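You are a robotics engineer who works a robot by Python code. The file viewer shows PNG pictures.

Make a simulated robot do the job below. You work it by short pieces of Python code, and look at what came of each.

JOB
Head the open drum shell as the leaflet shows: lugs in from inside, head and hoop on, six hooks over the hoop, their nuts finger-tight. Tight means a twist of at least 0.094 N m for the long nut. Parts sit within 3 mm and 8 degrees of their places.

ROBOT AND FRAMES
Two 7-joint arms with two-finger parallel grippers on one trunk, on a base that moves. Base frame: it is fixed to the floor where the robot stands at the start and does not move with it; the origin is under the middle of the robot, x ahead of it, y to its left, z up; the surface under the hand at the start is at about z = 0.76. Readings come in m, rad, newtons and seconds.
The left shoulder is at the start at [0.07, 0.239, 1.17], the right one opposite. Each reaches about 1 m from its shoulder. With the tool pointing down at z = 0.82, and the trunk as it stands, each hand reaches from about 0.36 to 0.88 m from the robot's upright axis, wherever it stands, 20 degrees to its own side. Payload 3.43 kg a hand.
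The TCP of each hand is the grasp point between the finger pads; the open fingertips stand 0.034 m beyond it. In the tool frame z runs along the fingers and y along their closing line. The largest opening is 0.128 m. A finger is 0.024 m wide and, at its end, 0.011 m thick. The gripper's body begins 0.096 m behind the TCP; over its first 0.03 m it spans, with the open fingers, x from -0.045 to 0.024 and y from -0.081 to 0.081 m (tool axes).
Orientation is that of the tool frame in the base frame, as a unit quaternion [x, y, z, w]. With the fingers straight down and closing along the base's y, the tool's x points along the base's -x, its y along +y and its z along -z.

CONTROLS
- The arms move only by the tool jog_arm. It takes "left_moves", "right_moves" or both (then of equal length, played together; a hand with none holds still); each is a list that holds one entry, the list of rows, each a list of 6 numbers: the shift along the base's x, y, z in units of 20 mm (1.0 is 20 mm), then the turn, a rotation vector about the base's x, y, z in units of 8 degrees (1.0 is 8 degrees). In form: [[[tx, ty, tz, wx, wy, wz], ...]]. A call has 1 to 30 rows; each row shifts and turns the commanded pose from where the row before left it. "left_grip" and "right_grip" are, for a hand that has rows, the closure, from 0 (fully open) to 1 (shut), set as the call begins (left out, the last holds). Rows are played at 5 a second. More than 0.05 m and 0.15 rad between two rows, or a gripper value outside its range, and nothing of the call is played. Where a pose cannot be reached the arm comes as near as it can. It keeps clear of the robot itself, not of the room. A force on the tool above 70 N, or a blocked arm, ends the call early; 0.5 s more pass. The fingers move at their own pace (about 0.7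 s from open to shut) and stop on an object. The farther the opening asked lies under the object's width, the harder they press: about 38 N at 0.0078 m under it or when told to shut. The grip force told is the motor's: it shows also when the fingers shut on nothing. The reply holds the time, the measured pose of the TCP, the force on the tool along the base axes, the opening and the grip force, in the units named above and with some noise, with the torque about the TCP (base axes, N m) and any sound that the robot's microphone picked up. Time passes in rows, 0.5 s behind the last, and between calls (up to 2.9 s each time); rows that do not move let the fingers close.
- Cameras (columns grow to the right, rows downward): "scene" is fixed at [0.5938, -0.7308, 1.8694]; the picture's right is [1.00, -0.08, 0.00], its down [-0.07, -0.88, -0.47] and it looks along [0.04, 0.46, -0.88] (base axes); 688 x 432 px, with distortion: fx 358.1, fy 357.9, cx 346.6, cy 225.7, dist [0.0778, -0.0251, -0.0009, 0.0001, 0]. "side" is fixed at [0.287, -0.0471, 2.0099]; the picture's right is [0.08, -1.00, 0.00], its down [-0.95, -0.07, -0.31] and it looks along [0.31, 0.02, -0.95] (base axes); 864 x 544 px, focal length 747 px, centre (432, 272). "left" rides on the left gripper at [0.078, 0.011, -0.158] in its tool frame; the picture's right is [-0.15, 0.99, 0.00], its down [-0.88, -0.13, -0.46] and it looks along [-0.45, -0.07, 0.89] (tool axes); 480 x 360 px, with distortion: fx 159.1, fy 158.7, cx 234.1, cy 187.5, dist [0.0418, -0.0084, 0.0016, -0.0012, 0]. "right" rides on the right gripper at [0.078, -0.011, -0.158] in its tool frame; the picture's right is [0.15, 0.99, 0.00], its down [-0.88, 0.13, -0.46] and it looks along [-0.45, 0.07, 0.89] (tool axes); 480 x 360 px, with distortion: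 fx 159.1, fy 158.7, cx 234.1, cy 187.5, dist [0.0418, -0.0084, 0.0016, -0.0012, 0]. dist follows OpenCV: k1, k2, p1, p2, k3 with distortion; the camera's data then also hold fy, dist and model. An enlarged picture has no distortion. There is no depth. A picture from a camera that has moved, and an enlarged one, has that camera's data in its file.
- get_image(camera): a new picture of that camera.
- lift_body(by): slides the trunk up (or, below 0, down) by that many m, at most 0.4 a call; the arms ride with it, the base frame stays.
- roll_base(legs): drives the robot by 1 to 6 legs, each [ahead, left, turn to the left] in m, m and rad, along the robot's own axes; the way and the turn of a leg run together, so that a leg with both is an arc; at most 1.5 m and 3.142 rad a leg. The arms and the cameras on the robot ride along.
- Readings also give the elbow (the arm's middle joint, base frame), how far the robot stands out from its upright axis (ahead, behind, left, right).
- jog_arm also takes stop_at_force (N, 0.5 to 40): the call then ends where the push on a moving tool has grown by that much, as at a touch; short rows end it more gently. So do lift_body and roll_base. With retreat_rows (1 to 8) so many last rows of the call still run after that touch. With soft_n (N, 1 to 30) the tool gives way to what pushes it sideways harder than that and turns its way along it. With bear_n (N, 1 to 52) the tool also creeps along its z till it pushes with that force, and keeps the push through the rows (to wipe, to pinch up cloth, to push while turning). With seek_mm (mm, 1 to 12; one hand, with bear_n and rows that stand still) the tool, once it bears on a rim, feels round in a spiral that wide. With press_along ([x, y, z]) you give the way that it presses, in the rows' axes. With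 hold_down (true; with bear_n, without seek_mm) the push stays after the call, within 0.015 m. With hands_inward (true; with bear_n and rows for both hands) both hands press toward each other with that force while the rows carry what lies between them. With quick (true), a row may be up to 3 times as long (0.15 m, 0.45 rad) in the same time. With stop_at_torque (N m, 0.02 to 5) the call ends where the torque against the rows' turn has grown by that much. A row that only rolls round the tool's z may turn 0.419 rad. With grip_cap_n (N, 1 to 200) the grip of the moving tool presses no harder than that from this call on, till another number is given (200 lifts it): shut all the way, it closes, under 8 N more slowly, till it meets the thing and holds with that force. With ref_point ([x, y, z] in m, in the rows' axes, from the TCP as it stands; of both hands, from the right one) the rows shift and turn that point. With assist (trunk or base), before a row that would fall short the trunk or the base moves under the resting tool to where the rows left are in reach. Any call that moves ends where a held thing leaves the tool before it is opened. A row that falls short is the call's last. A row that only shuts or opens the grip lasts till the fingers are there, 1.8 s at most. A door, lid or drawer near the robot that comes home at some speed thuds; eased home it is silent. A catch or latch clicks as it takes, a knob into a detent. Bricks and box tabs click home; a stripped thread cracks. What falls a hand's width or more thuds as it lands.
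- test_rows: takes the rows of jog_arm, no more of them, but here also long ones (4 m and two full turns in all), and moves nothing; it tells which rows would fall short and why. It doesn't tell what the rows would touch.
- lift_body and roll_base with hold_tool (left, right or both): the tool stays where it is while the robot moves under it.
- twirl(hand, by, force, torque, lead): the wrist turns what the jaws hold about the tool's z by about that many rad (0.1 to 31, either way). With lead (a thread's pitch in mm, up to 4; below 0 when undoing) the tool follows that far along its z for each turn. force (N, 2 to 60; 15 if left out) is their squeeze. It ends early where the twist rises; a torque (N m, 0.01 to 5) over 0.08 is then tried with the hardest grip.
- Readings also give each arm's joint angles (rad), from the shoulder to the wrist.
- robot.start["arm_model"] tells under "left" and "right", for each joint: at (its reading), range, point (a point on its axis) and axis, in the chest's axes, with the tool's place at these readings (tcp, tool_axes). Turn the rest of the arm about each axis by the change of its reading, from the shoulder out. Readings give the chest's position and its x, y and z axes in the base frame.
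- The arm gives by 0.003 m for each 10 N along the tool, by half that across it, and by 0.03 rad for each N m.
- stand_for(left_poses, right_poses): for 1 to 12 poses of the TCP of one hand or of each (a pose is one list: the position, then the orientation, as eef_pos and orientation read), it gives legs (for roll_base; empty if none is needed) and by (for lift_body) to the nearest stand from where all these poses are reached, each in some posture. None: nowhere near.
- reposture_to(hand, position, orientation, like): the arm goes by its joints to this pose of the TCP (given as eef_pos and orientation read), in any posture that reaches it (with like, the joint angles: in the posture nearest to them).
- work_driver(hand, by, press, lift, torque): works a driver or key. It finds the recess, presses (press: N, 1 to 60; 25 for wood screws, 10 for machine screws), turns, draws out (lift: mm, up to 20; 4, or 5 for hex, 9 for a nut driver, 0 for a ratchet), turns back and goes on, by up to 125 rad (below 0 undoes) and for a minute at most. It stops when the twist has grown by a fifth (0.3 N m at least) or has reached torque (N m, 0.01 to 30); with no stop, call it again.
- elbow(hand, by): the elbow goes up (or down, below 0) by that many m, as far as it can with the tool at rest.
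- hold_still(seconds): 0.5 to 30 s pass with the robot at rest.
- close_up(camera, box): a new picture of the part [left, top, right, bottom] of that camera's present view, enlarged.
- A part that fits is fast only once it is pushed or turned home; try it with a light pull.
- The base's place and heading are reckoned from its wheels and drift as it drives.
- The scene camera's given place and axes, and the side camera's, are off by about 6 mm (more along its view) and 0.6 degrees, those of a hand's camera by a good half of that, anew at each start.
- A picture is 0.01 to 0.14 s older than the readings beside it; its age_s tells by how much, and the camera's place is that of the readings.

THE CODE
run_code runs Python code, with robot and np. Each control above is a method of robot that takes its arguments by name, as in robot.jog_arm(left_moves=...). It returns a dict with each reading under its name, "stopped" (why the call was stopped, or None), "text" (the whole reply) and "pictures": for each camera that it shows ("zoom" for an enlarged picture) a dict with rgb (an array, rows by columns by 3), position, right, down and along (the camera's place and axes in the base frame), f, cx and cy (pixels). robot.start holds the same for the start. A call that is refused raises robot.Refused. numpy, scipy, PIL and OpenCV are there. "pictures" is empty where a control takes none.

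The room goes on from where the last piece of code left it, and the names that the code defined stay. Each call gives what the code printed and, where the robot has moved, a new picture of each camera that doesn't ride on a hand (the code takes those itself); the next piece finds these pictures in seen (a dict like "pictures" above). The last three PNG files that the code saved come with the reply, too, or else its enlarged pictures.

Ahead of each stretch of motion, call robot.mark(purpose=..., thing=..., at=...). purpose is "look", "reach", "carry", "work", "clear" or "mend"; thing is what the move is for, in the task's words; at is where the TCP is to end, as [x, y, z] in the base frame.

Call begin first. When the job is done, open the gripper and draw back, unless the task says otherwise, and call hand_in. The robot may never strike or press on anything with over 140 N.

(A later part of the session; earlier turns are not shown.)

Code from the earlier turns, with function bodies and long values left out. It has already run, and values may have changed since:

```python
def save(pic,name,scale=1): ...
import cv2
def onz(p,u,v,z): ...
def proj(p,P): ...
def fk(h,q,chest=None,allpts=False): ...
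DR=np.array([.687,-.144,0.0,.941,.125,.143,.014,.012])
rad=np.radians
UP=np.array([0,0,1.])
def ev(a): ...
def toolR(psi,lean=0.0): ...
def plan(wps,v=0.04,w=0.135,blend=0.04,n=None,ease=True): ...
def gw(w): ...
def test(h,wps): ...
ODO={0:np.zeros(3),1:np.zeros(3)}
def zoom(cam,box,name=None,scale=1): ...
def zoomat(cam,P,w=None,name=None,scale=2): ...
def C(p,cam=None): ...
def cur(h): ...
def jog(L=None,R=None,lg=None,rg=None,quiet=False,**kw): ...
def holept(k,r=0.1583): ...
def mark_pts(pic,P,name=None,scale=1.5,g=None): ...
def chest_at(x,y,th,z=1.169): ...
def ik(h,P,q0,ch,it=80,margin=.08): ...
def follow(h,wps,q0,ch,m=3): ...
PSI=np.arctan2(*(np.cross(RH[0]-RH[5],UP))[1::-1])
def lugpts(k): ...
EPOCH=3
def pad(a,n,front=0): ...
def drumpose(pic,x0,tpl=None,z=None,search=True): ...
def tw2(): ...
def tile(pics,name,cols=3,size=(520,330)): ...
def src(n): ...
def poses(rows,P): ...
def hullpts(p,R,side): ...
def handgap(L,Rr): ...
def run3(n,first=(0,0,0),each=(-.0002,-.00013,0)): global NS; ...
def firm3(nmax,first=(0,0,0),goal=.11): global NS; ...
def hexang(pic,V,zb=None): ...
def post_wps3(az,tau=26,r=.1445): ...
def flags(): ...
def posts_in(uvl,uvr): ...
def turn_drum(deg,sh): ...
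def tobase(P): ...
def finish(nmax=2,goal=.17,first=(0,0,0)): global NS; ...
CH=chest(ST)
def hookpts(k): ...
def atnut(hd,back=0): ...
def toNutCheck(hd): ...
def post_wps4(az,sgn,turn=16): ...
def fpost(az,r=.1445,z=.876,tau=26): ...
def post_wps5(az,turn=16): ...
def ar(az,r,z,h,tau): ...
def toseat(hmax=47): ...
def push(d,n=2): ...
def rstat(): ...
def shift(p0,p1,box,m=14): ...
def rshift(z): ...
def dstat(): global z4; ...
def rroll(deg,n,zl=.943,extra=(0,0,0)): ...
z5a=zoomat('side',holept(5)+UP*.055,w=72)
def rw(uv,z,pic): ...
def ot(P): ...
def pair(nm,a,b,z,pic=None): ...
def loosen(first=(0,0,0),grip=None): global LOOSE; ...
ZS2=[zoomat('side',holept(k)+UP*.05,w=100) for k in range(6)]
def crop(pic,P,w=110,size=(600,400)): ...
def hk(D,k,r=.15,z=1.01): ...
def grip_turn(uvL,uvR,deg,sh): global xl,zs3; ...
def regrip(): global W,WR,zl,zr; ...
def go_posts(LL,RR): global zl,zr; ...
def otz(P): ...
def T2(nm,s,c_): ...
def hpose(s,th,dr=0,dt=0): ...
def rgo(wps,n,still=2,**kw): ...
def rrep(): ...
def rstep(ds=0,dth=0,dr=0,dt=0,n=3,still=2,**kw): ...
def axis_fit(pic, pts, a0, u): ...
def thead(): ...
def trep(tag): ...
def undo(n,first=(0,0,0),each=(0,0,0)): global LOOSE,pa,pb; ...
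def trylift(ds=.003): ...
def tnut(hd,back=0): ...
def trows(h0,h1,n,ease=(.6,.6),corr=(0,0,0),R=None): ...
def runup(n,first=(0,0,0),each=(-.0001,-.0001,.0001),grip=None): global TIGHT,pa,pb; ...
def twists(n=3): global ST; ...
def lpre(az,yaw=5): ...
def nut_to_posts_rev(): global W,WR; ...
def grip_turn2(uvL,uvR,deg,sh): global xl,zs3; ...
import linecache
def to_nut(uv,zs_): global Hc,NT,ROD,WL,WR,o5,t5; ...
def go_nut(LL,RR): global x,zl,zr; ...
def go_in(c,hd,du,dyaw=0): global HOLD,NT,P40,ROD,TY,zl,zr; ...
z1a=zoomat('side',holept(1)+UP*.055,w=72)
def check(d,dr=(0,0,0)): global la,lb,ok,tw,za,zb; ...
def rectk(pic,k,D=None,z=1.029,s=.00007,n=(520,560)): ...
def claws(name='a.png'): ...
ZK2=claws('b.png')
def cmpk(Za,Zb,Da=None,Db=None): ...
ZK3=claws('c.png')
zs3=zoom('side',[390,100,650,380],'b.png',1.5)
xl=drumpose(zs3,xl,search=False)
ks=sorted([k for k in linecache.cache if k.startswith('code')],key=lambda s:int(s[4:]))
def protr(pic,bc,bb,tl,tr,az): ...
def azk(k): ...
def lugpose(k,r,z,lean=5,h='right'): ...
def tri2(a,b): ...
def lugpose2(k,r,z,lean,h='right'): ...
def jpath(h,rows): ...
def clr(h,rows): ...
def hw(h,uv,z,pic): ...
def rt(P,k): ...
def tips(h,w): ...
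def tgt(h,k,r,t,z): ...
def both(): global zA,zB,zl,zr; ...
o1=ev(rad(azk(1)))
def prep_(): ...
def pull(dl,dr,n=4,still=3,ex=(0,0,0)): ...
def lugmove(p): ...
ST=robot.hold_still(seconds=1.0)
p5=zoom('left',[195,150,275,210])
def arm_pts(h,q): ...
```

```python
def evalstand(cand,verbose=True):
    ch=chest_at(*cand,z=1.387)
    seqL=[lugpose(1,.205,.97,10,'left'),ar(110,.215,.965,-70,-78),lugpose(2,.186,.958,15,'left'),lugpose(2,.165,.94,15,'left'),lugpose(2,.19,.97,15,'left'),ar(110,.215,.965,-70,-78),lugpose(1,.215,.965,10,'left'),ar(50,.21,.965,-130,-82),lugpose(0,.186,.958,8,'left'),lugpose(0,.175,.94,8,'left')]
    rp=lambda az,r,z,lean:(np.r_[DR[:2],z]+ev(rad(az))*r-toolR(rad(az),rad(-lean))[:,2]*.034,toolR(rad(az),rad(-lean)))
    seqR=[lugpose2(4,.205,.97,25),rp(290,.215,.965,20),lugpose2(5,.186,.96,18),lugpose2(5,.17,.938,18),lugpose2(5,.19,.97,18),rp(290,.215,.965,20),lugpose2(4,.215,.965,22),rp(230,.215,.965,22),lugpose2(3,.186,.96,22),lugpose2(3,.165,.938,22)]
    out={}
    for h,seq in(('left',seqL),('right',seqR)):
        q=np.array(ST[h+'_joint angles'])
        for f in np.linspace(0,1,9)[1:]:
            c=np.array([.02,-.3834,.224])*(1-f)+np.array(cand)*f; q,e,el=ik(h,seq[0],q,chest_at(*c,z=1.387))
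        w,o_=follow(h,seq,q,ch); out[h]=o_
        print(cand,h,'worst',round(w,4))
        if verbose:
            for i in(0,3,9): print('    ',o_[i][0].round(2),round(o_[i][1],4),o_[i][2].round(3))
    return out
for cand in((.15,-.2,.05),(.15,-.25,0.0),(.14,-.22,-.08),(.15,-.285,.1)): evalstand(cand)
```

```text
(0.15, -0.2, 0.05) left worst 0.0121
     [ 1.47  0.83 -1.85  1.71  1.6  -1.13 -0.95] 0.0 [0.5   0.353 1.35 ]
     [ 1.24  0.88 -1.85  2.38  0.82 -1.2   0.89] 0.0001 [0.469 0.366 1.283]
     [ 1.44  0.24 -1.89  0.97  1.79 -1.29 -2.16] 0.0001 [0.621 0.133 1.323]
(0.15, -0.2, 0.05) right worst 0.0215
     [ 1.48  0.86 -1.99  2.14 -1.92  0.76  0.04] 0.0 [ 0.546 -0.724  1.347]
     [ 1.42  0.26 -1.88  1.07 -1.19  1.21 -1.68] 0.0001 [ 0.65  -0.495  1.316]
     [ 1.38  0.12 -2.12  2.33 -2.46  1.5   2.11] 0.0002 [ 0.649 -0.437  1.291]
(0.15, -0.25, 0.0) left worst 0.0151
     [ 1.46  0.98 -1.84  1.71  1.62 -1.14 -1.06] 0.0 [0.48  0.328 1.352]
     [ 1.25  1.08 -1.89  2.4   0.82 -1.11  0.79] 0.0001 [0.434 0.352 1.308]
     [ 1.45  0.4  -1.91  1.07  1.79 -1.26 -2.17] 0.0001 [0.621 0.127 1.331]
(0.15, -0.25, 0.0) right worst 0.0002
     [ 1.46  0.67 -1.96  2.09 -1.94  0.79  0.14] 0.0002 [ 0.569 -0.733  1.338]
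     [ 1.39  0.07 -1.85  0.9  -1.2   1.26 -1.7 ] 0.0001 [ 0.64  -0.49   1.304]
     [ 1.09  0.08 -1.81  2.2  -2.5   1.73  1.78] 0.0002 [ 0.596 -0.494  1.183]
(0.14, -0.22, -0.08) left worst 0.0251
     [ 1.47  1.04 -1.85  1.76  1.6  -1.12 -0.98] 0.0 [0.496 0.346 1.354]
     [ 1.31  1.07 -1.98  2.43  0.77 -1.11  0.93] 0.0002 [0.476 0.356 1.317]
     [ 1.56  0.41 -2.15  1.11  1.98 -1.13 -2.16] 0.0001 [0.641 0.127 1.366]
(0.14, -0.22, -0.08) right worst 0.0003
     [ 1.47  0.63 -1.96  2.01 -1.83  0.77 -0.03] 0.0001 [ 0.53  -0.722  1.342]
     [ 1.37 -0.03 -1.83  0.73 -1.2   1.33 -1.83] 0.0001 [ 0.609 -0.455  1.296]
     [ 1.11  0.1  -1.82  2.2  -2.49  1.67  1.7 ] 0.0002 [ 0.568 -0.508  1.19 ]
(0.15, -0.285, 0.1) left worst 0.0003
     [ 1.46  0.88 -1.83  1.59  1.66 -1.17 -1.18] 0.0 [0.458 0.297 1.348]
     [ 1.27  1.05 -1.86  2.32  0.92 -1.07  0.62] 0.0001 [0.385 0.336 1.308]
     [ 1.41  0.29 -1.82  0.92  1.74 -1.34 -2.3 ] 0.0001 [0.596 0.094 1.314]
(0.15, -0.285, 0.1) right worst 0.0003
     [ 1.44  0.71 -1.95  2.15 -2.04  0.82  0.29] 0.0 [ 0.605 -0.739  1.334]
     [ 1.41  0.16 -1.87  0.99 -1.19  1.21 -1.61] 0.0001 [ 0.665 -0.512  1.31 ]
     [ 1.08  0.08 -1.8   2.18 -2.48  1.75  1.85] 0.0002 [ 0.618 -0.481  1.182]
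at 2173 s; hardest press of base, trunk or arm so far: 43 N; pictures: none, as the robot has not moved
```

```python
CL=(tgt('left',1,.205,.001,.968),cur('left')[1]); CR=(tgt('right',4,.205,.001,.968),cur('right')[1])
L=pad(plan([cur('left'),CL],n=4),6,2); Rr=pad(plan([cur('right'),CR],n=4),6,2)
tl=robot.test_rows(left_moves=[L.tolist()],right_moves=[Rr.tolist()])['text'][:200]; print(tl); assert 'short' not in tl
robot.mark(purpose='clear',thing='lug 1',at=CL[0].tolist())
jog(L,Rr,lg=gw(.032),rg=gw(.034),quiet=True); print(flags())
zl=zoom('left',[175,140,295,230],'a.png',2)
zA=zoomat('side',holept(1)+UP*.02,w=72); zB=zoomat('side',holept(4)+UP*.02,w=72)
tile([mark_pts(zA,lugpts(1),None,1),mark_pts(zB,lugpts(4),None,1)],'b.png',2,(864,544))
z_=zoom('side',[390,100,650,380]); x1=drumpose(z_,xl,search=False); print((x1-xl).round(4))
ZK7=claws('c.png')
```

```text
every row is in reach
(None, [])
drum [ 0.6885 -0.1166] deg -341.50 corr 0.97
[ 0.0002 -0.      0.0008]
at 2177 s; hardest press of base, trunk or arm so far: 43 N; pictures: scene, side, a.png, b.png, c.png
```

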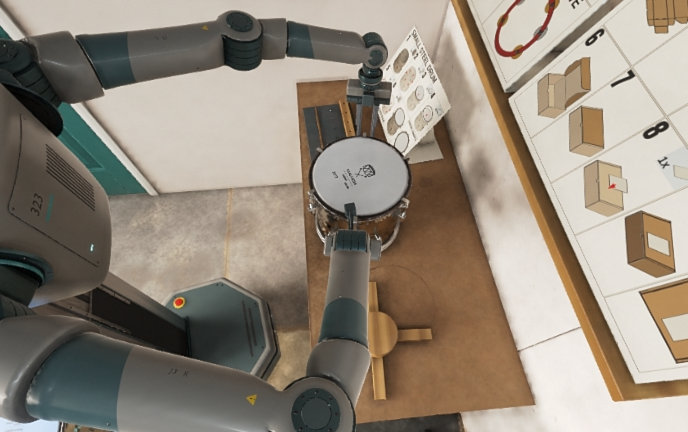

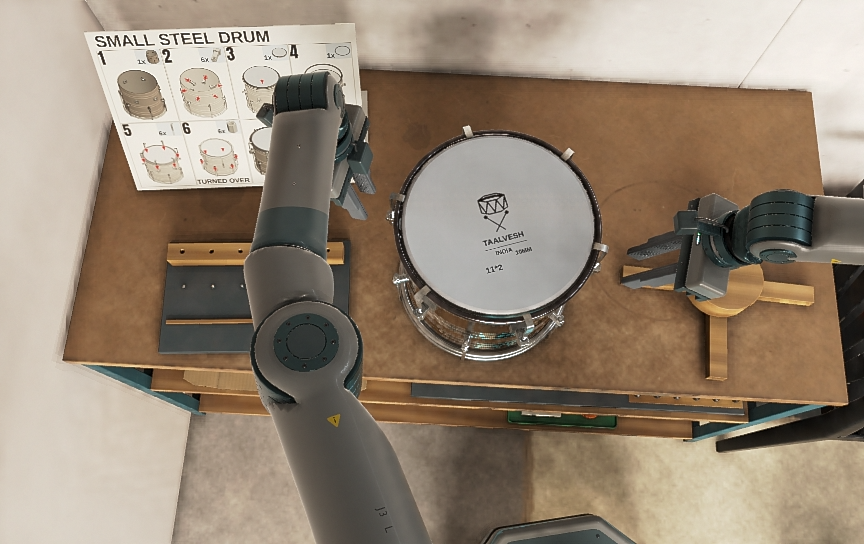

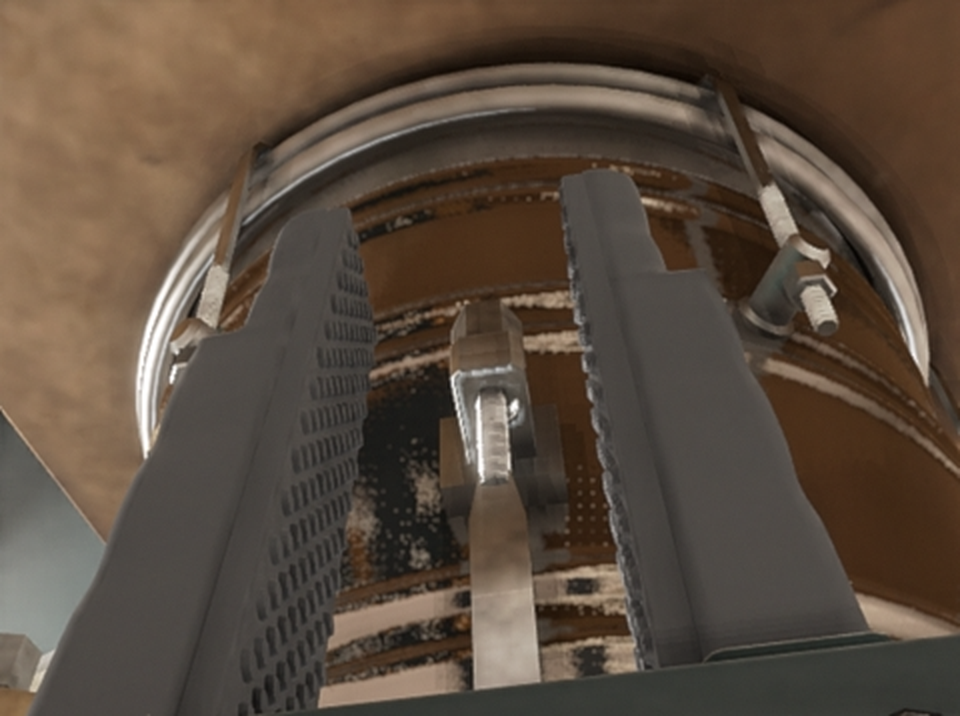

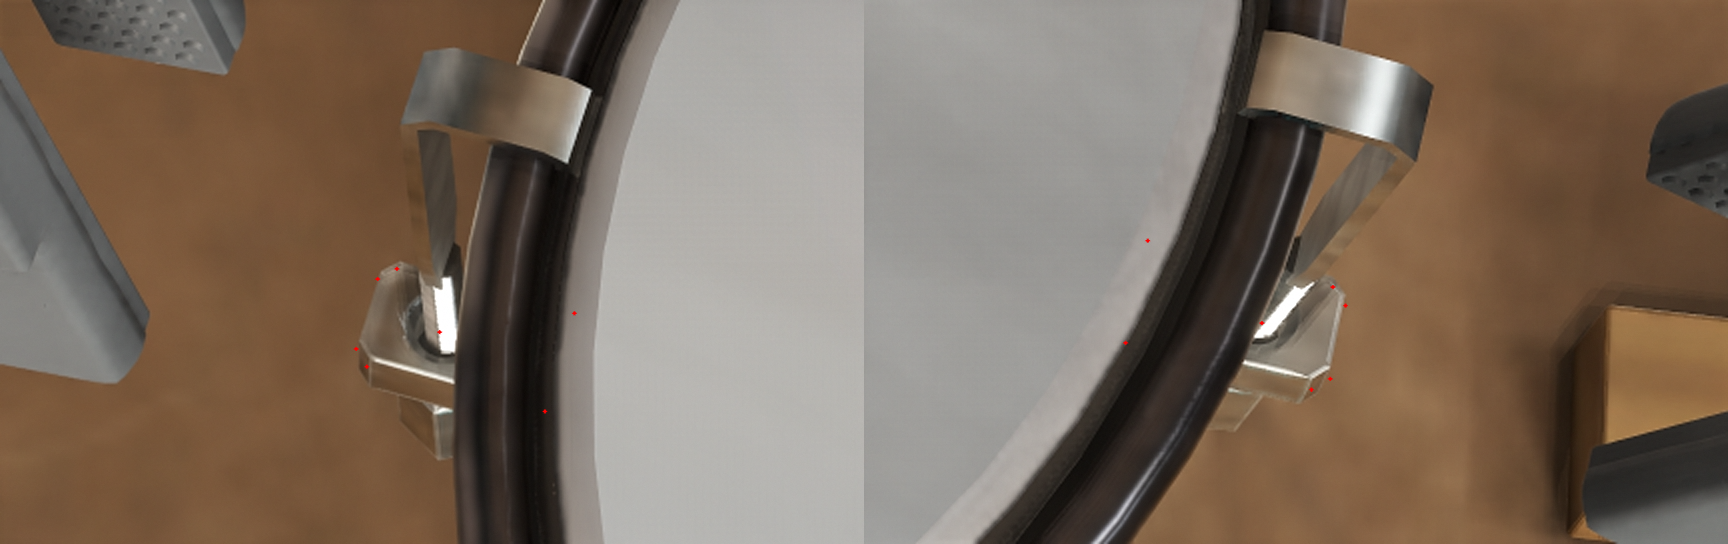

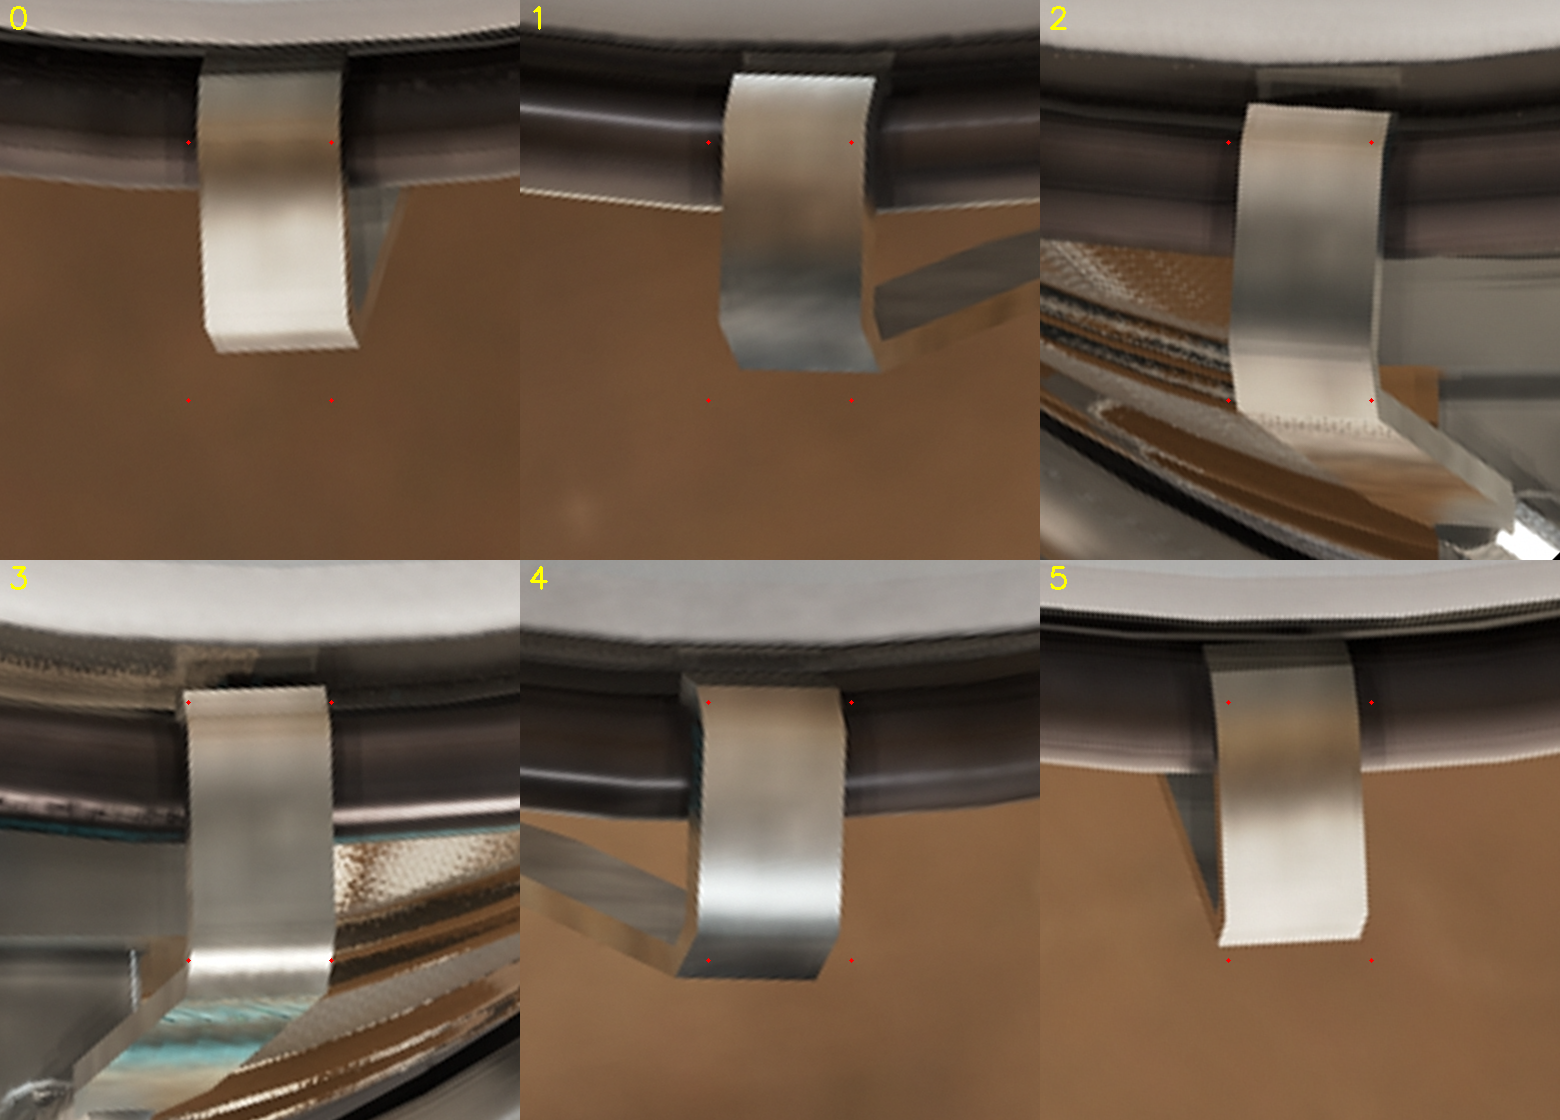

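```python
N4=holept(4)*[1,1,0]+[0,0,.925]; N1=holept(1)*[1,1,0]+[0,0,.925]
g_=lambda a:(255*(a/255.)**.8).astype(np.uint8)
tile([crop(zs3,N4,w=60),crop(z_,N4,w=60),crop(zs3,N1,w=60),crop(z_,N1,w=60)],'a.png',2,(750,500))
zN=zoomat('side',N4,w=30); save(zN,'b.png',1)
zN2=zoomat('scene',N4,w=30); save(zN2,'c.png',1.2)
```

```text
at 2177 s; hardest press of base, trunk or arm so far: 43 N; pictures: a.png, b.png, c.png
```

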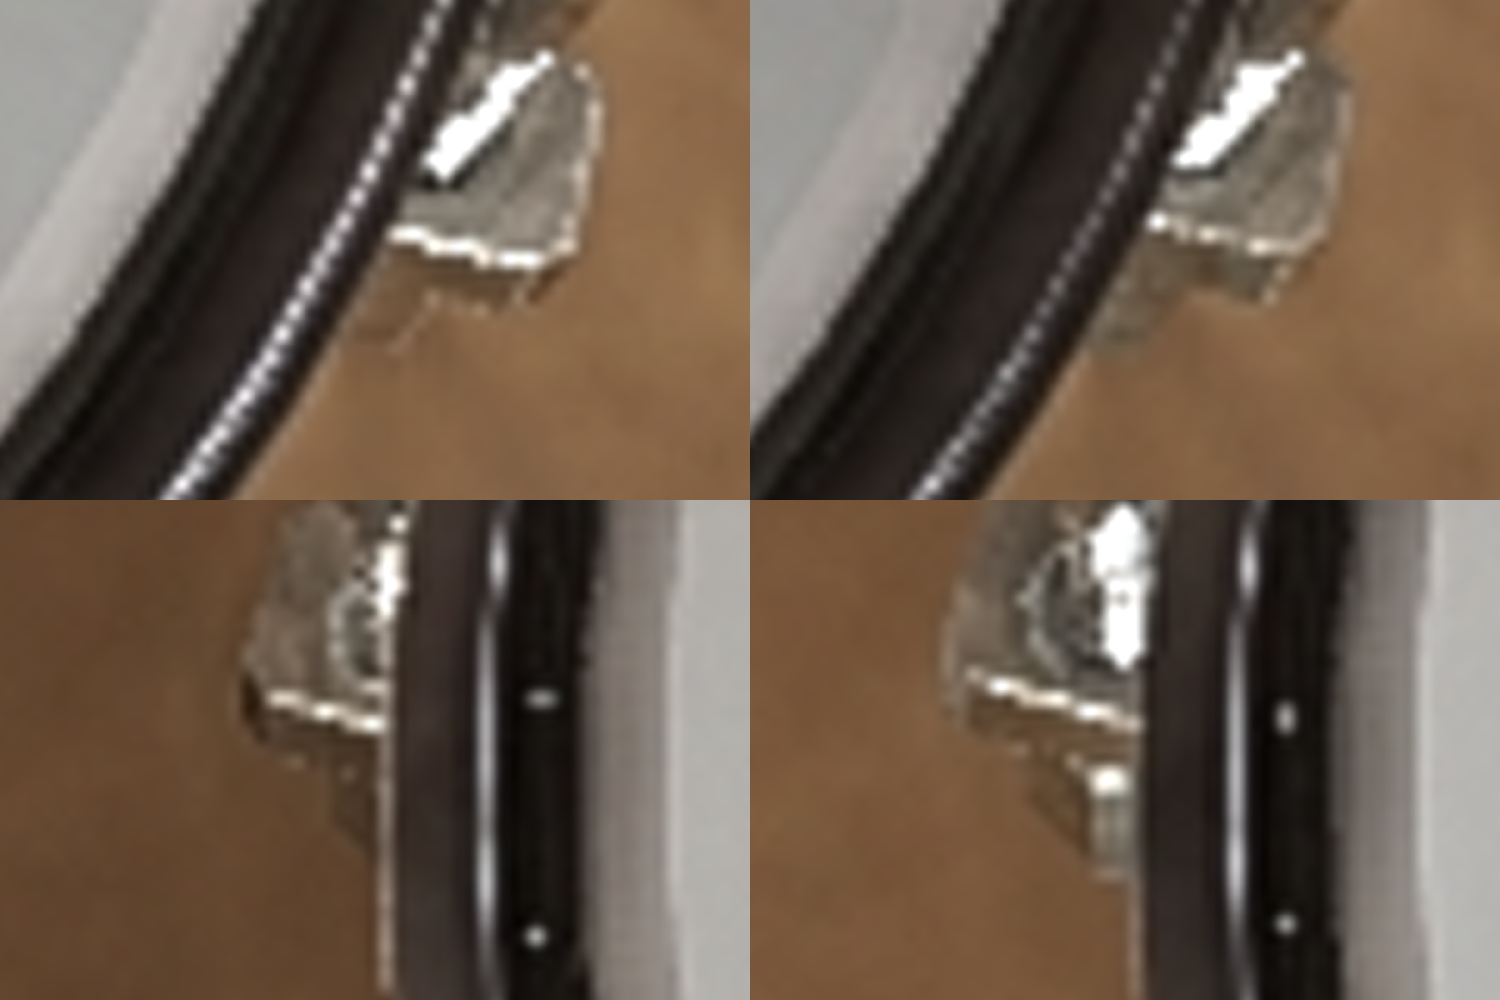

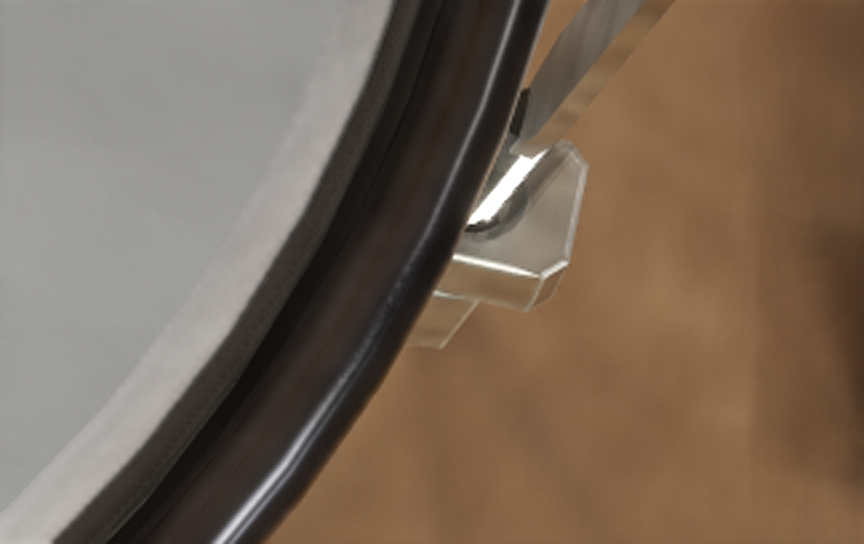

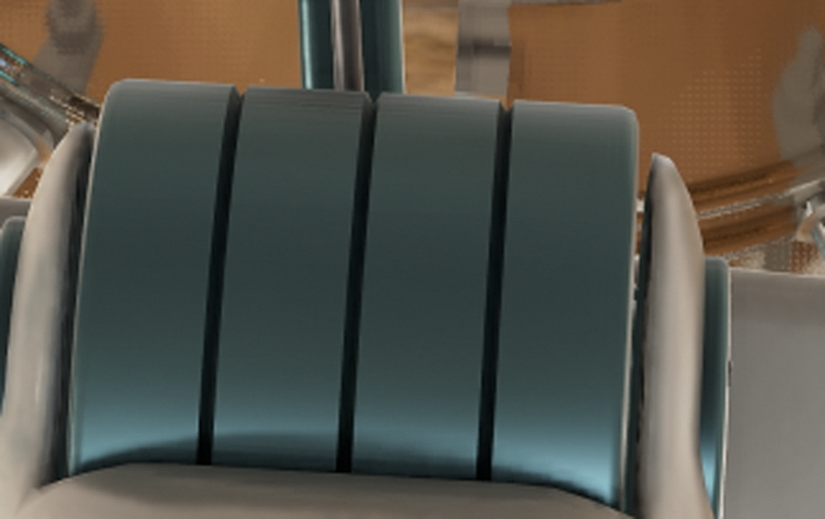

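```python
def recw(pic,c,ang,z,s=.00004,n=(760,760)):
    o=ev(rad(ang)); t=np.cross(UP,o); a,b=np.meshgrid((np.arange(n[0])-n[0]/2)*s,(np.arange(n[1])-n[1]/2)*s)
    P=np.r_[c[:2],z]+a.reshape(-1,1)*o-b.reshape(-1,1)*t
    uv=proj(C(pic),P).reshape(n[1],n[0],2).astype(np.float32)-.5
    A=np.asarray(pic['rgb']).astype(np.float32) if 'avg' not in pic else pic['avg']
    im=cv2.remap(A,uv[...,0],uv[...,1],cv2.INTER_CUBIC); return np.clip((im-60)*1.9,0,255).astype(np.uint8)
cN=onz(C(zN),470,300,.918); cO=onz(C(z5a),345,490,.918); print(cN,cO)
zz_=[zoomat('side',N4,w=30) for i in range(4)]; zN['avg']=np.mean([np.asarray(q['rgb']).astype(np.float32) for q in zz_+[zN]],0)
tile([recw(z5a,cO,270,.918),recw(zN,cN,270,.918)],'a.png',2,(760,760))
cP=onz(C(ZS2[4]),432,272,1.0); tile([ZS2[4]],'b.png',1,(864,544))
```

```text
[ 0.6573 -0.2734  0.918 ] [ 0.6761 -0.2654  0.918 ]
at 2177 s; hardest press of base, trunk or arm so far: 43 N; pictures: a.png, b.png
```

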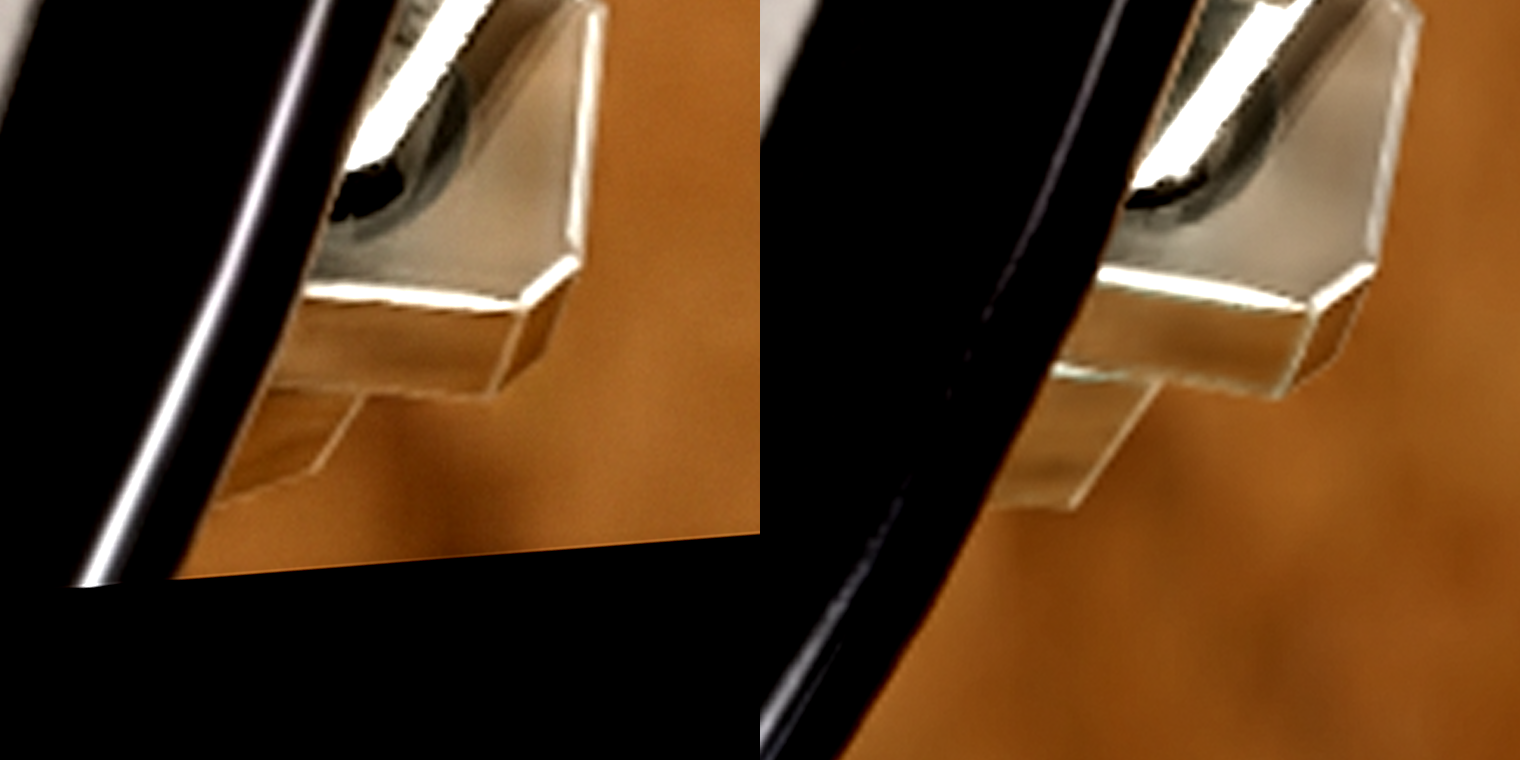

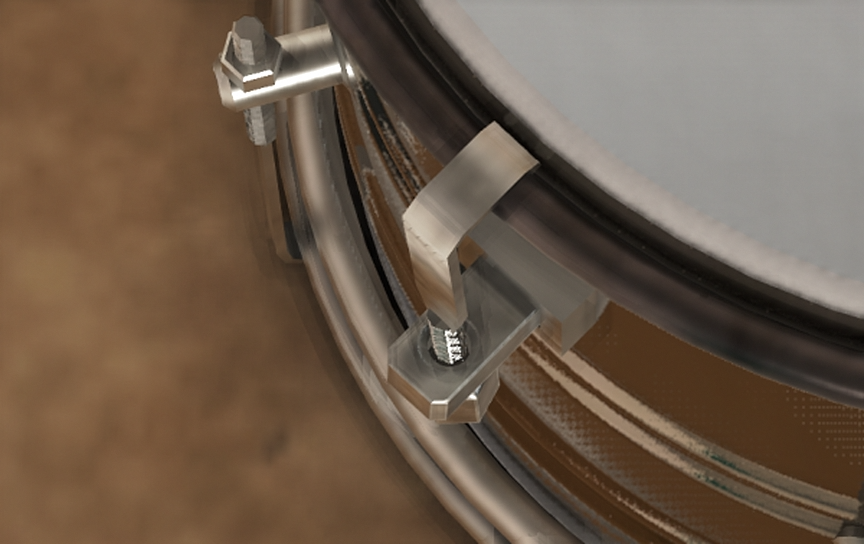

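```python
cP=onz(C(ZS2[4]),465,390,.918); print(cP)
A=recw(ZS2[4],cP,139.5,.918); cQ=onz(C(ZS2[4]),470,180,1.029); B=recw(ZS2[4],cQ,139.5,1.029)
zW=zoomat('side',holept(4)+UP*.04,w=72); cW=onz(C(zW),*proj(C(zW),hookpts(4)[:4].mean(0))[0],1.029)
tile([A,B,recw(zN,cN,259.5,.918),recw(zW,cW,259.5,1.029)],'a.png',2,(760,760))
tile([ZK3[4],ZK2[4]],'b.png',2,(864,544))
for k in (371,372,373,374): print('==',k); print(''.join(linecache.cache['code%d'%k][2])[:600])
```

```text
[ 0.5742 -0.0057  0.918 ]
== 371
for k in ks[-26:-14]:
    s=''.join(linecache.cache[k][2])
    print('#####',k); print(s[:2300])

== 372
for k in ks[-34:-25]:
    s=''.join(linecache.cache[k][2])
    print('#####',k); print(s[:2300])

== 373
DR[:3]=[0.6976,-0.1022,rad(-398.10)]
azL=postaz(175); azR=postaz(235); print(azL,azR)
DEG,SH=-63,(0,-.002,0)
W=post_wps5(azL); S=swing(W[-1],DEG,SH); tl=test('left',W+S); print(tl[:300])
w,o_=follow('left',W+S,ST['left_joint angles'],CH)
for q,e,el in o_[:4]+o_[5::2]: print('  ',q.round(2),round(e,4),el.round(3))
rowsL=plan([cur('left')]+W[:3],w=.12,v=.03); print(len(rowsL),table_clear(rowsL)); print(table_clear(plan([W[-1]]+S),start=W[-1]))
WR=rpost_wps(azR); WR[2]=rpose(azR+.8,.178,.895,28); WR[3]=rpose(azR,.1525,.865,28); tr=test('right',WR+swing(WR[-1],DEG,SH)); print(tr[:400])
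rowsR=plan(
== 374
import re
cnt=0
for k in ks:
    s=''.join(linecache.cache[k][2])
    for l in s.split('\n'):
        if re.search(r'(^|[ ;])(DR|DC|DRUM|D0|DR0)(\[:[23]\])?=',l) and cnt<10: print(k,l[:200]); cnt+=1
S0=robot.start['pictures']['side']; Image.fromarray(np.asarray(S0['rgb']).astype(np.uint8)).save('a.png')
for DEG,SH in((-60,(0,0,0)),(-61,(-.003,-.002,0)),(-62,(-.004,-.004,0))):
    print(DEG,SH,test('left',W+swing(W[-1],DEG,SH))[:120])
at 2177 s; hardest press of base, trunk or arm so far: 43 N; pictures: a.png, b.png
```

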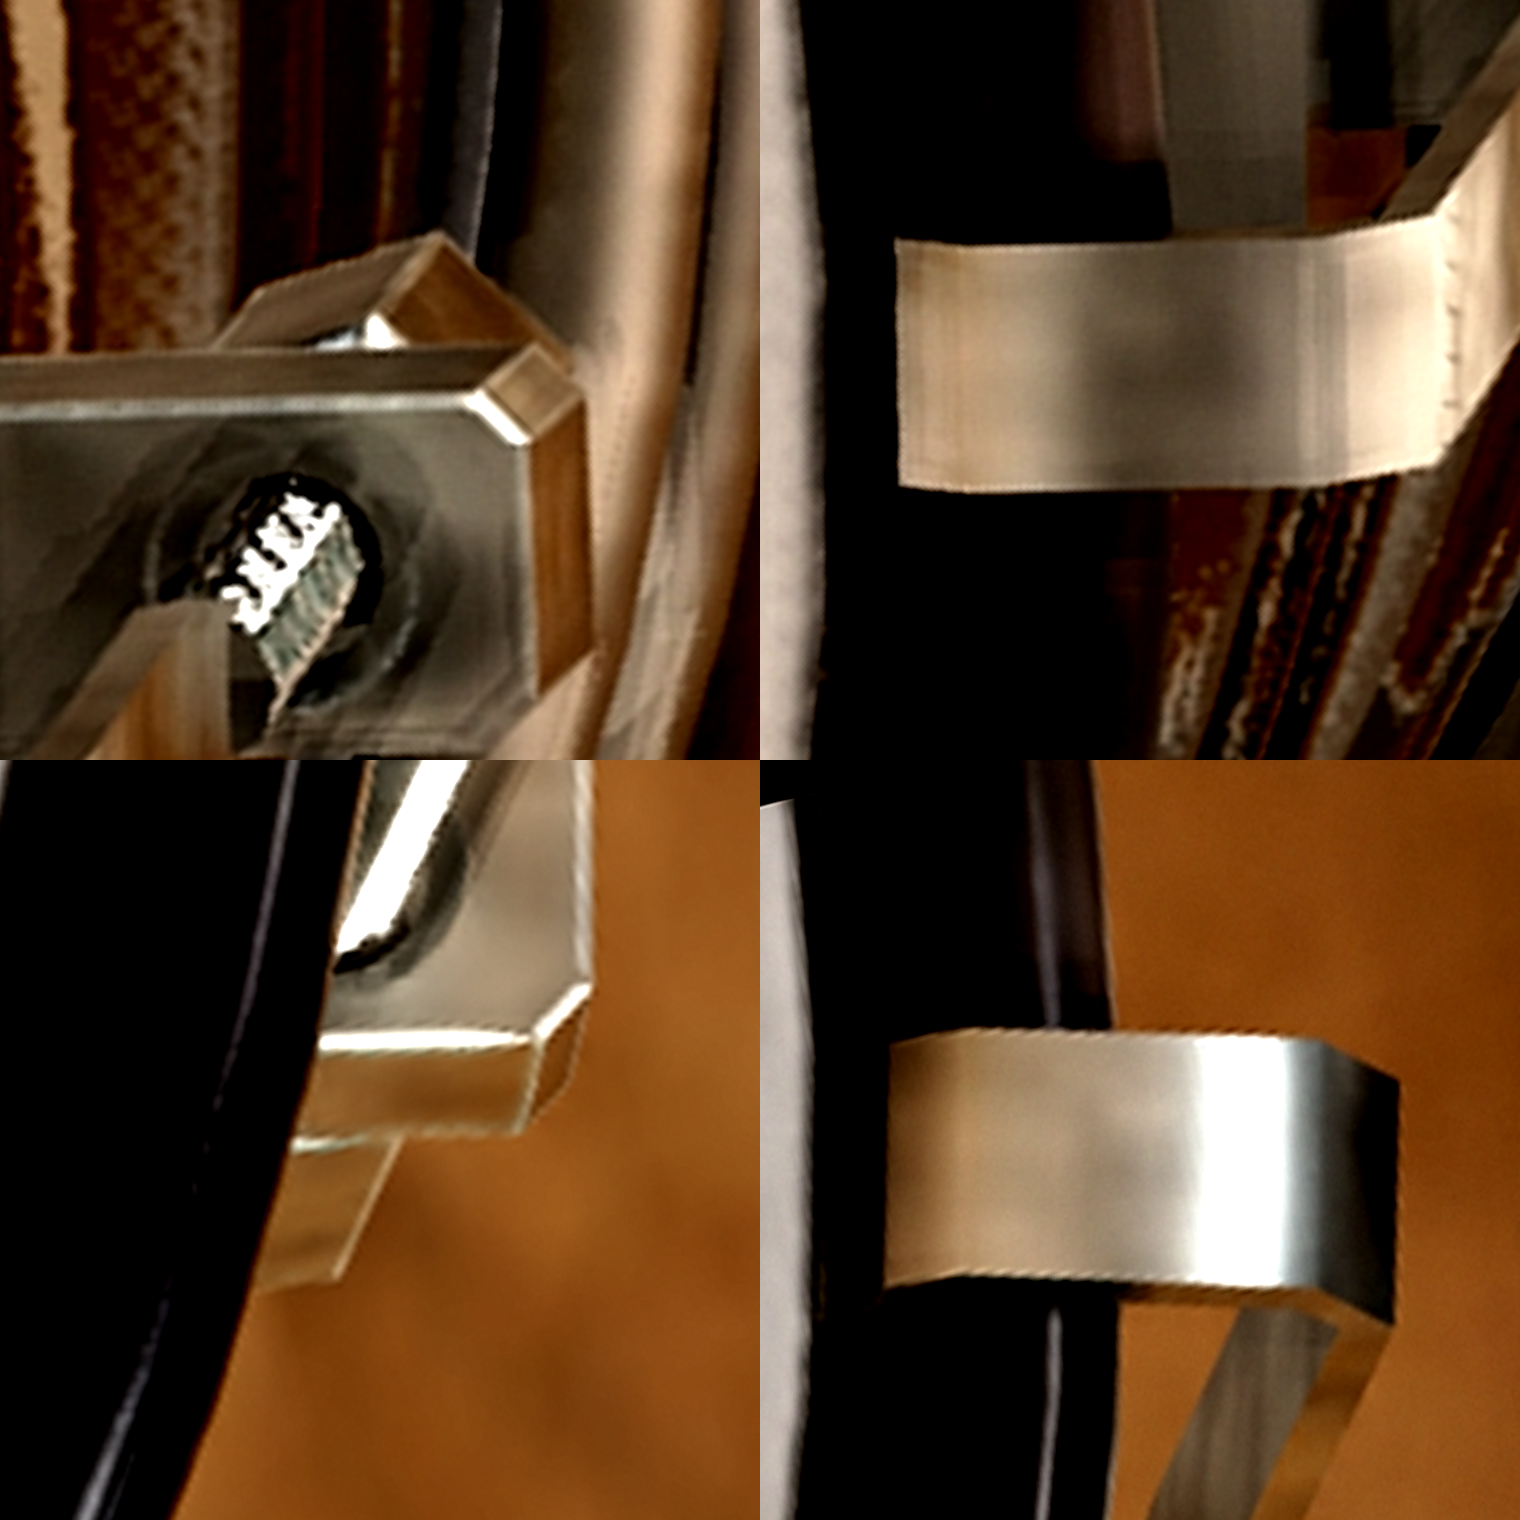

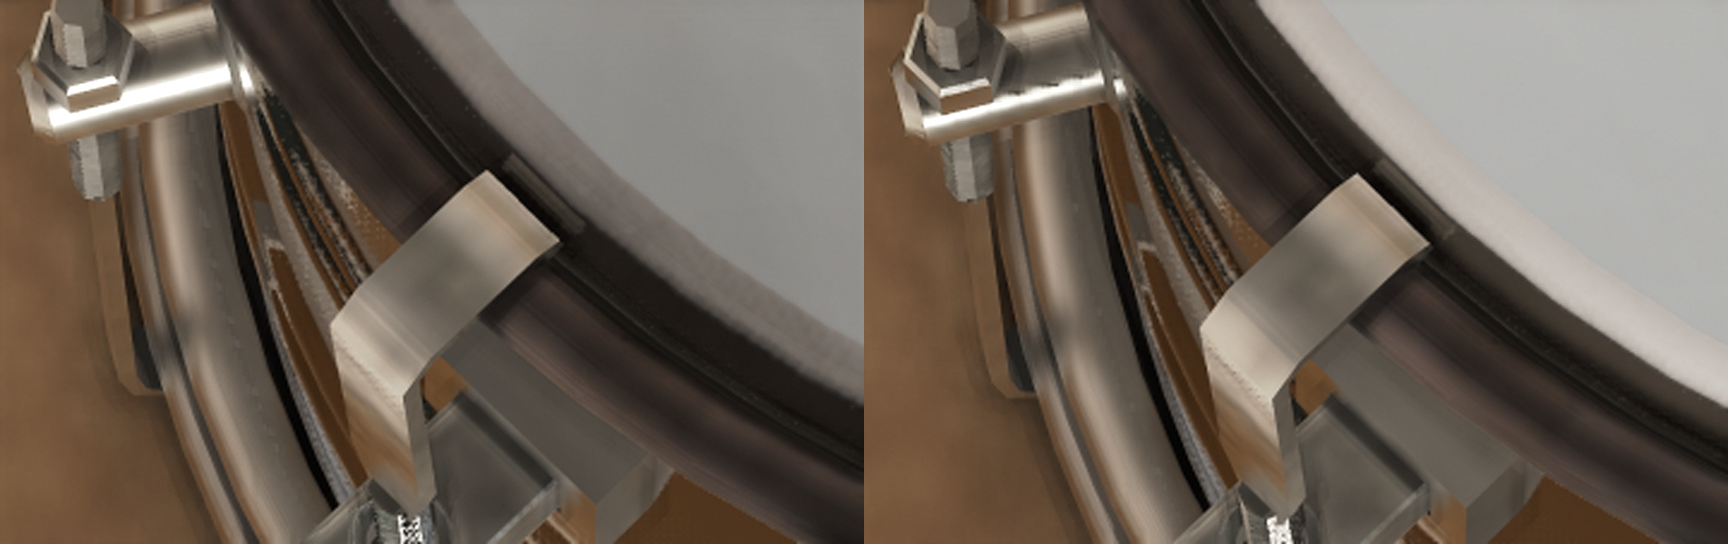

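```python
zM=zoomat('side',N1,w=30); zz_=[zoomat('side',N1,w=30) for i in range(3)]; zM['avg']=np.mean([np.asarray(q['rgb']).astype(np.float32) for q in zz_+[zM]],0)
c1=holept(1)+np.cross(UP,o1)*.003
tile([recw(zM,c1,79.5,.918),recw(z1a,onz(C(z1a),330,420,.918),199.7,.918)],'a.png',2,(760,760))
AZ4=azk(4); o4=ev(rad(AZ4)); t4=np.cross(UP,o4)
ROD4=np.r_[DR[:2],.9215]+o4*.1575+t4*.0005; NTR=np.array([0,0,.027])
def rnut(hd,back=0,tau=-3): R=toolR(rad(hd+180),rad(-90-tau)); return ROD4-R@NTR-ev(rad(hd))*back,R
print(rnut(89)[1].round(2))
WR=[rnut(86,.055,-35),rnut(89,.022),rnut(89),rnut(97),rnut(108)]; WR[0]=(WR[0][0]+UP*.012,WR[0][1])
print(test('right',WR)[:400]); w,o_=follow('right',WR,ST['right_joint angles'],CH)
for q,e,el in o_: print('  ',q.round(2),round(e,4),el.round(3))
def lhold(r=.163,z=1.0375,t=0): return np.r_[DR[:2],z]+o4*r+t4*t,toolR(rad(AZ4))
WL=[(np.array([.725,.085,1.10]),toolR(rad(-100.5),rad(6))),lhold(.15,1.105),lhold(.166,1.075),lhold()]
print(test('left',WL)[:400]); w,o_=follow('left',WL,ST['left_joint angles'],CH)
for q,e,el in o_: print('  ',q.round(2),round(e,4),el.round(3))
```

```text
[[ 0.    1.    0.02]
 [ 0.05 -0.02  1.  ]
 [ 1.    0.   -0.05]]
every row is in reach
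   [ 1.02  0.77 -1.57  1.59 -1.15  0.41 -1.02] 0.0 [ 0.479 -0.805  1.215]
   [ 0.54  0.5  -0.9   1.13 -0.6   0.9  -1.95] 0.0 [ 0.396 -0.729  1.065]
   [ 0.56  0.46 -0.91  1.11 -0.61  0.88 -1.94] 0.0 [ 0.4   -0.714  1.063]
   [ 0.65  0.41 -0.95  0.94 -0.62  1.09 -1.96] 0.0 [ 0.427 -0.687  1.077]
   [ 0.79  0.28 -1.01  0.57 -0.64  1.42 -2.04] 0.0001 [ 0.466 -0.622  1.105]
every row is in reach
   [ 1.55  0.44 -1.73  0.75  1.79 -1.45 -1.68] 0.0 [0.394 0.105 1.374]
   [ 1.63  0.15 -1.8   1.36  1.67 -1.37 -0.78] 0.0 [ 0.446 -0.006  1.405]
   [ 1.59  0.12 -1.82  1.35  1.64 -1.34 -0.76] 0.0001 [ 0.45  -0.019  1.387]
   [ 1.54  0.11 -1.84  1.32  1.61 -1.29 -0.77] 0.0001 [ 0.45  -0.021  1.364]
at 2177 s; hardest press of base, trunk or arm so far: 43 N; pictures: scene, side, a.png
```

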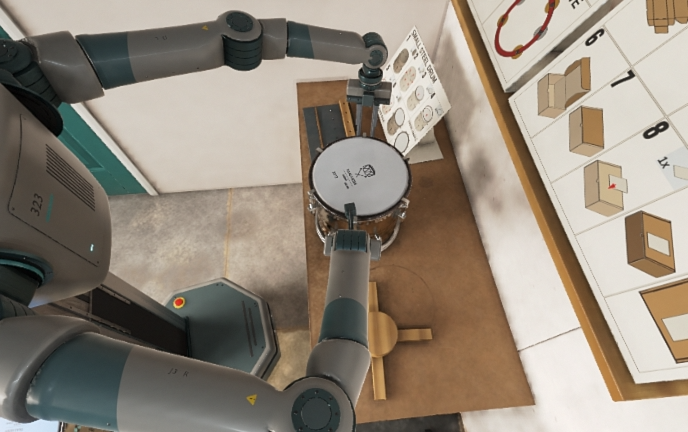

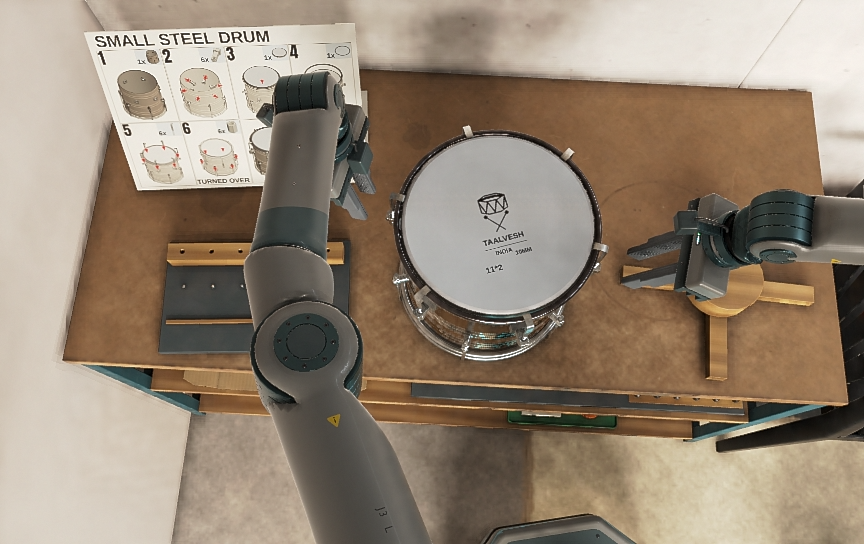

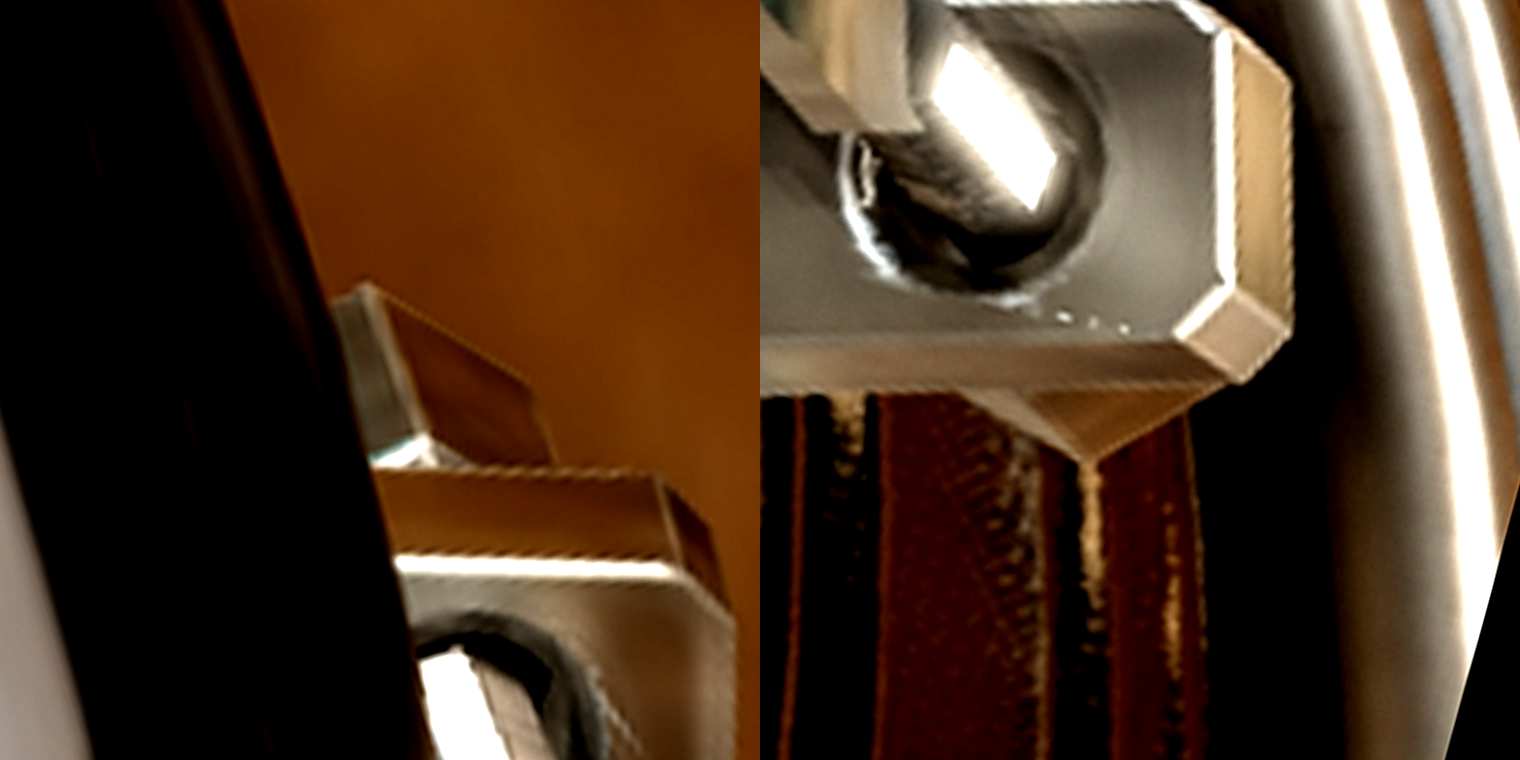

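```python
WR=[(rnut(86,.055,-35)[0]+UP*.012,rnut(86,.055,-35)[1]),rnut(89,.024)]
rowsR=plan([cur('right')]+WR,v=.02,w=.10,blend=.03)
WL=[(np.array([.727,.092,1.095]),toolR(rad(-100.5),rad(6))),lhold(.11,1.11),lhold(.164,1.085),lhold(.1645,1.05)]
rowsL=plan([cur('left')]+WL,v=.036,w=.1,blend=.035); n=max(len(rowsL),len(rowsR)+3)
LL=pad(rowsL,n,n-len(rowsL)); RR=pad(rowsR,n,0)
tl=robot.test_rows(left_moves=[LL.tolist()],right_moves=[RR.tolist()])['text'][:300]; g=handgap(LL,RR); print(tl,n,len(rowsL),len(rowsR),g)
print('left tips',[(float(np.hypot(*(P_[0]+P_[1][:,2]*.034-DR[:3])[:2]).round(3)),float((P_[0]+P_[1][:,2]*.034)[2].round(3))) for P_ in poses(LL,cur('left'))])
print('right',clr('right',RR),[float(hullpts(*P_,'right')[:,2].min().round(3)) for P_ in poses(RR,cur('right'))])
Q,E,EL_=jpath('right',rowsR); print(abs(np.diff(Q,axis=0)).max().round(2),Q[-1].round(2),EL_[:,1].min())
```

```text
every row is in reach 16 16 13 [0.383 0.391 0.395 0.381 0.35  0.319 0.287 0.256 0.226 0.198 0.174 0.156 0.139 0.118 0.095 0.083]
left tips [(0.205, 0.978), (0.205, 1.004), (0.204, 1.038), (0.182, 1.061), (0.148, 1.064), (0.113, 1.065), (0.079, 1.067), (0.045, 1.069), (0.011, 1.07), (0.023, 1.072), (0.058, 1.074), (0.092, 1.074), (0.125, 1.068), (0.156, 1.052), (0.164, 1.028), (0.165, 1.016)]
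right [0.03, 0.03, 0.03, 0.03, 0.029, 0.027, 0.025, 0.021, 0.017, 0.013, 0.008, 0.005, 0.004, 0.004, 0.004, 0.004] [0.959, 0.953, 0.944, 0.937, 0.93, 0.924, 0.92, 0.916, 0.914, 0.912, 0.899, 0.888, 0.883, 0.883, 0.883, 0.883]
0.29 [ 0.54  0.5  -0.89  1.13 -0.61  0.9  -1.95] -0.8032403380542279
at 2177 s; hardest press of base, trunk or arm so far: 43 N; pictures: scene, side
```

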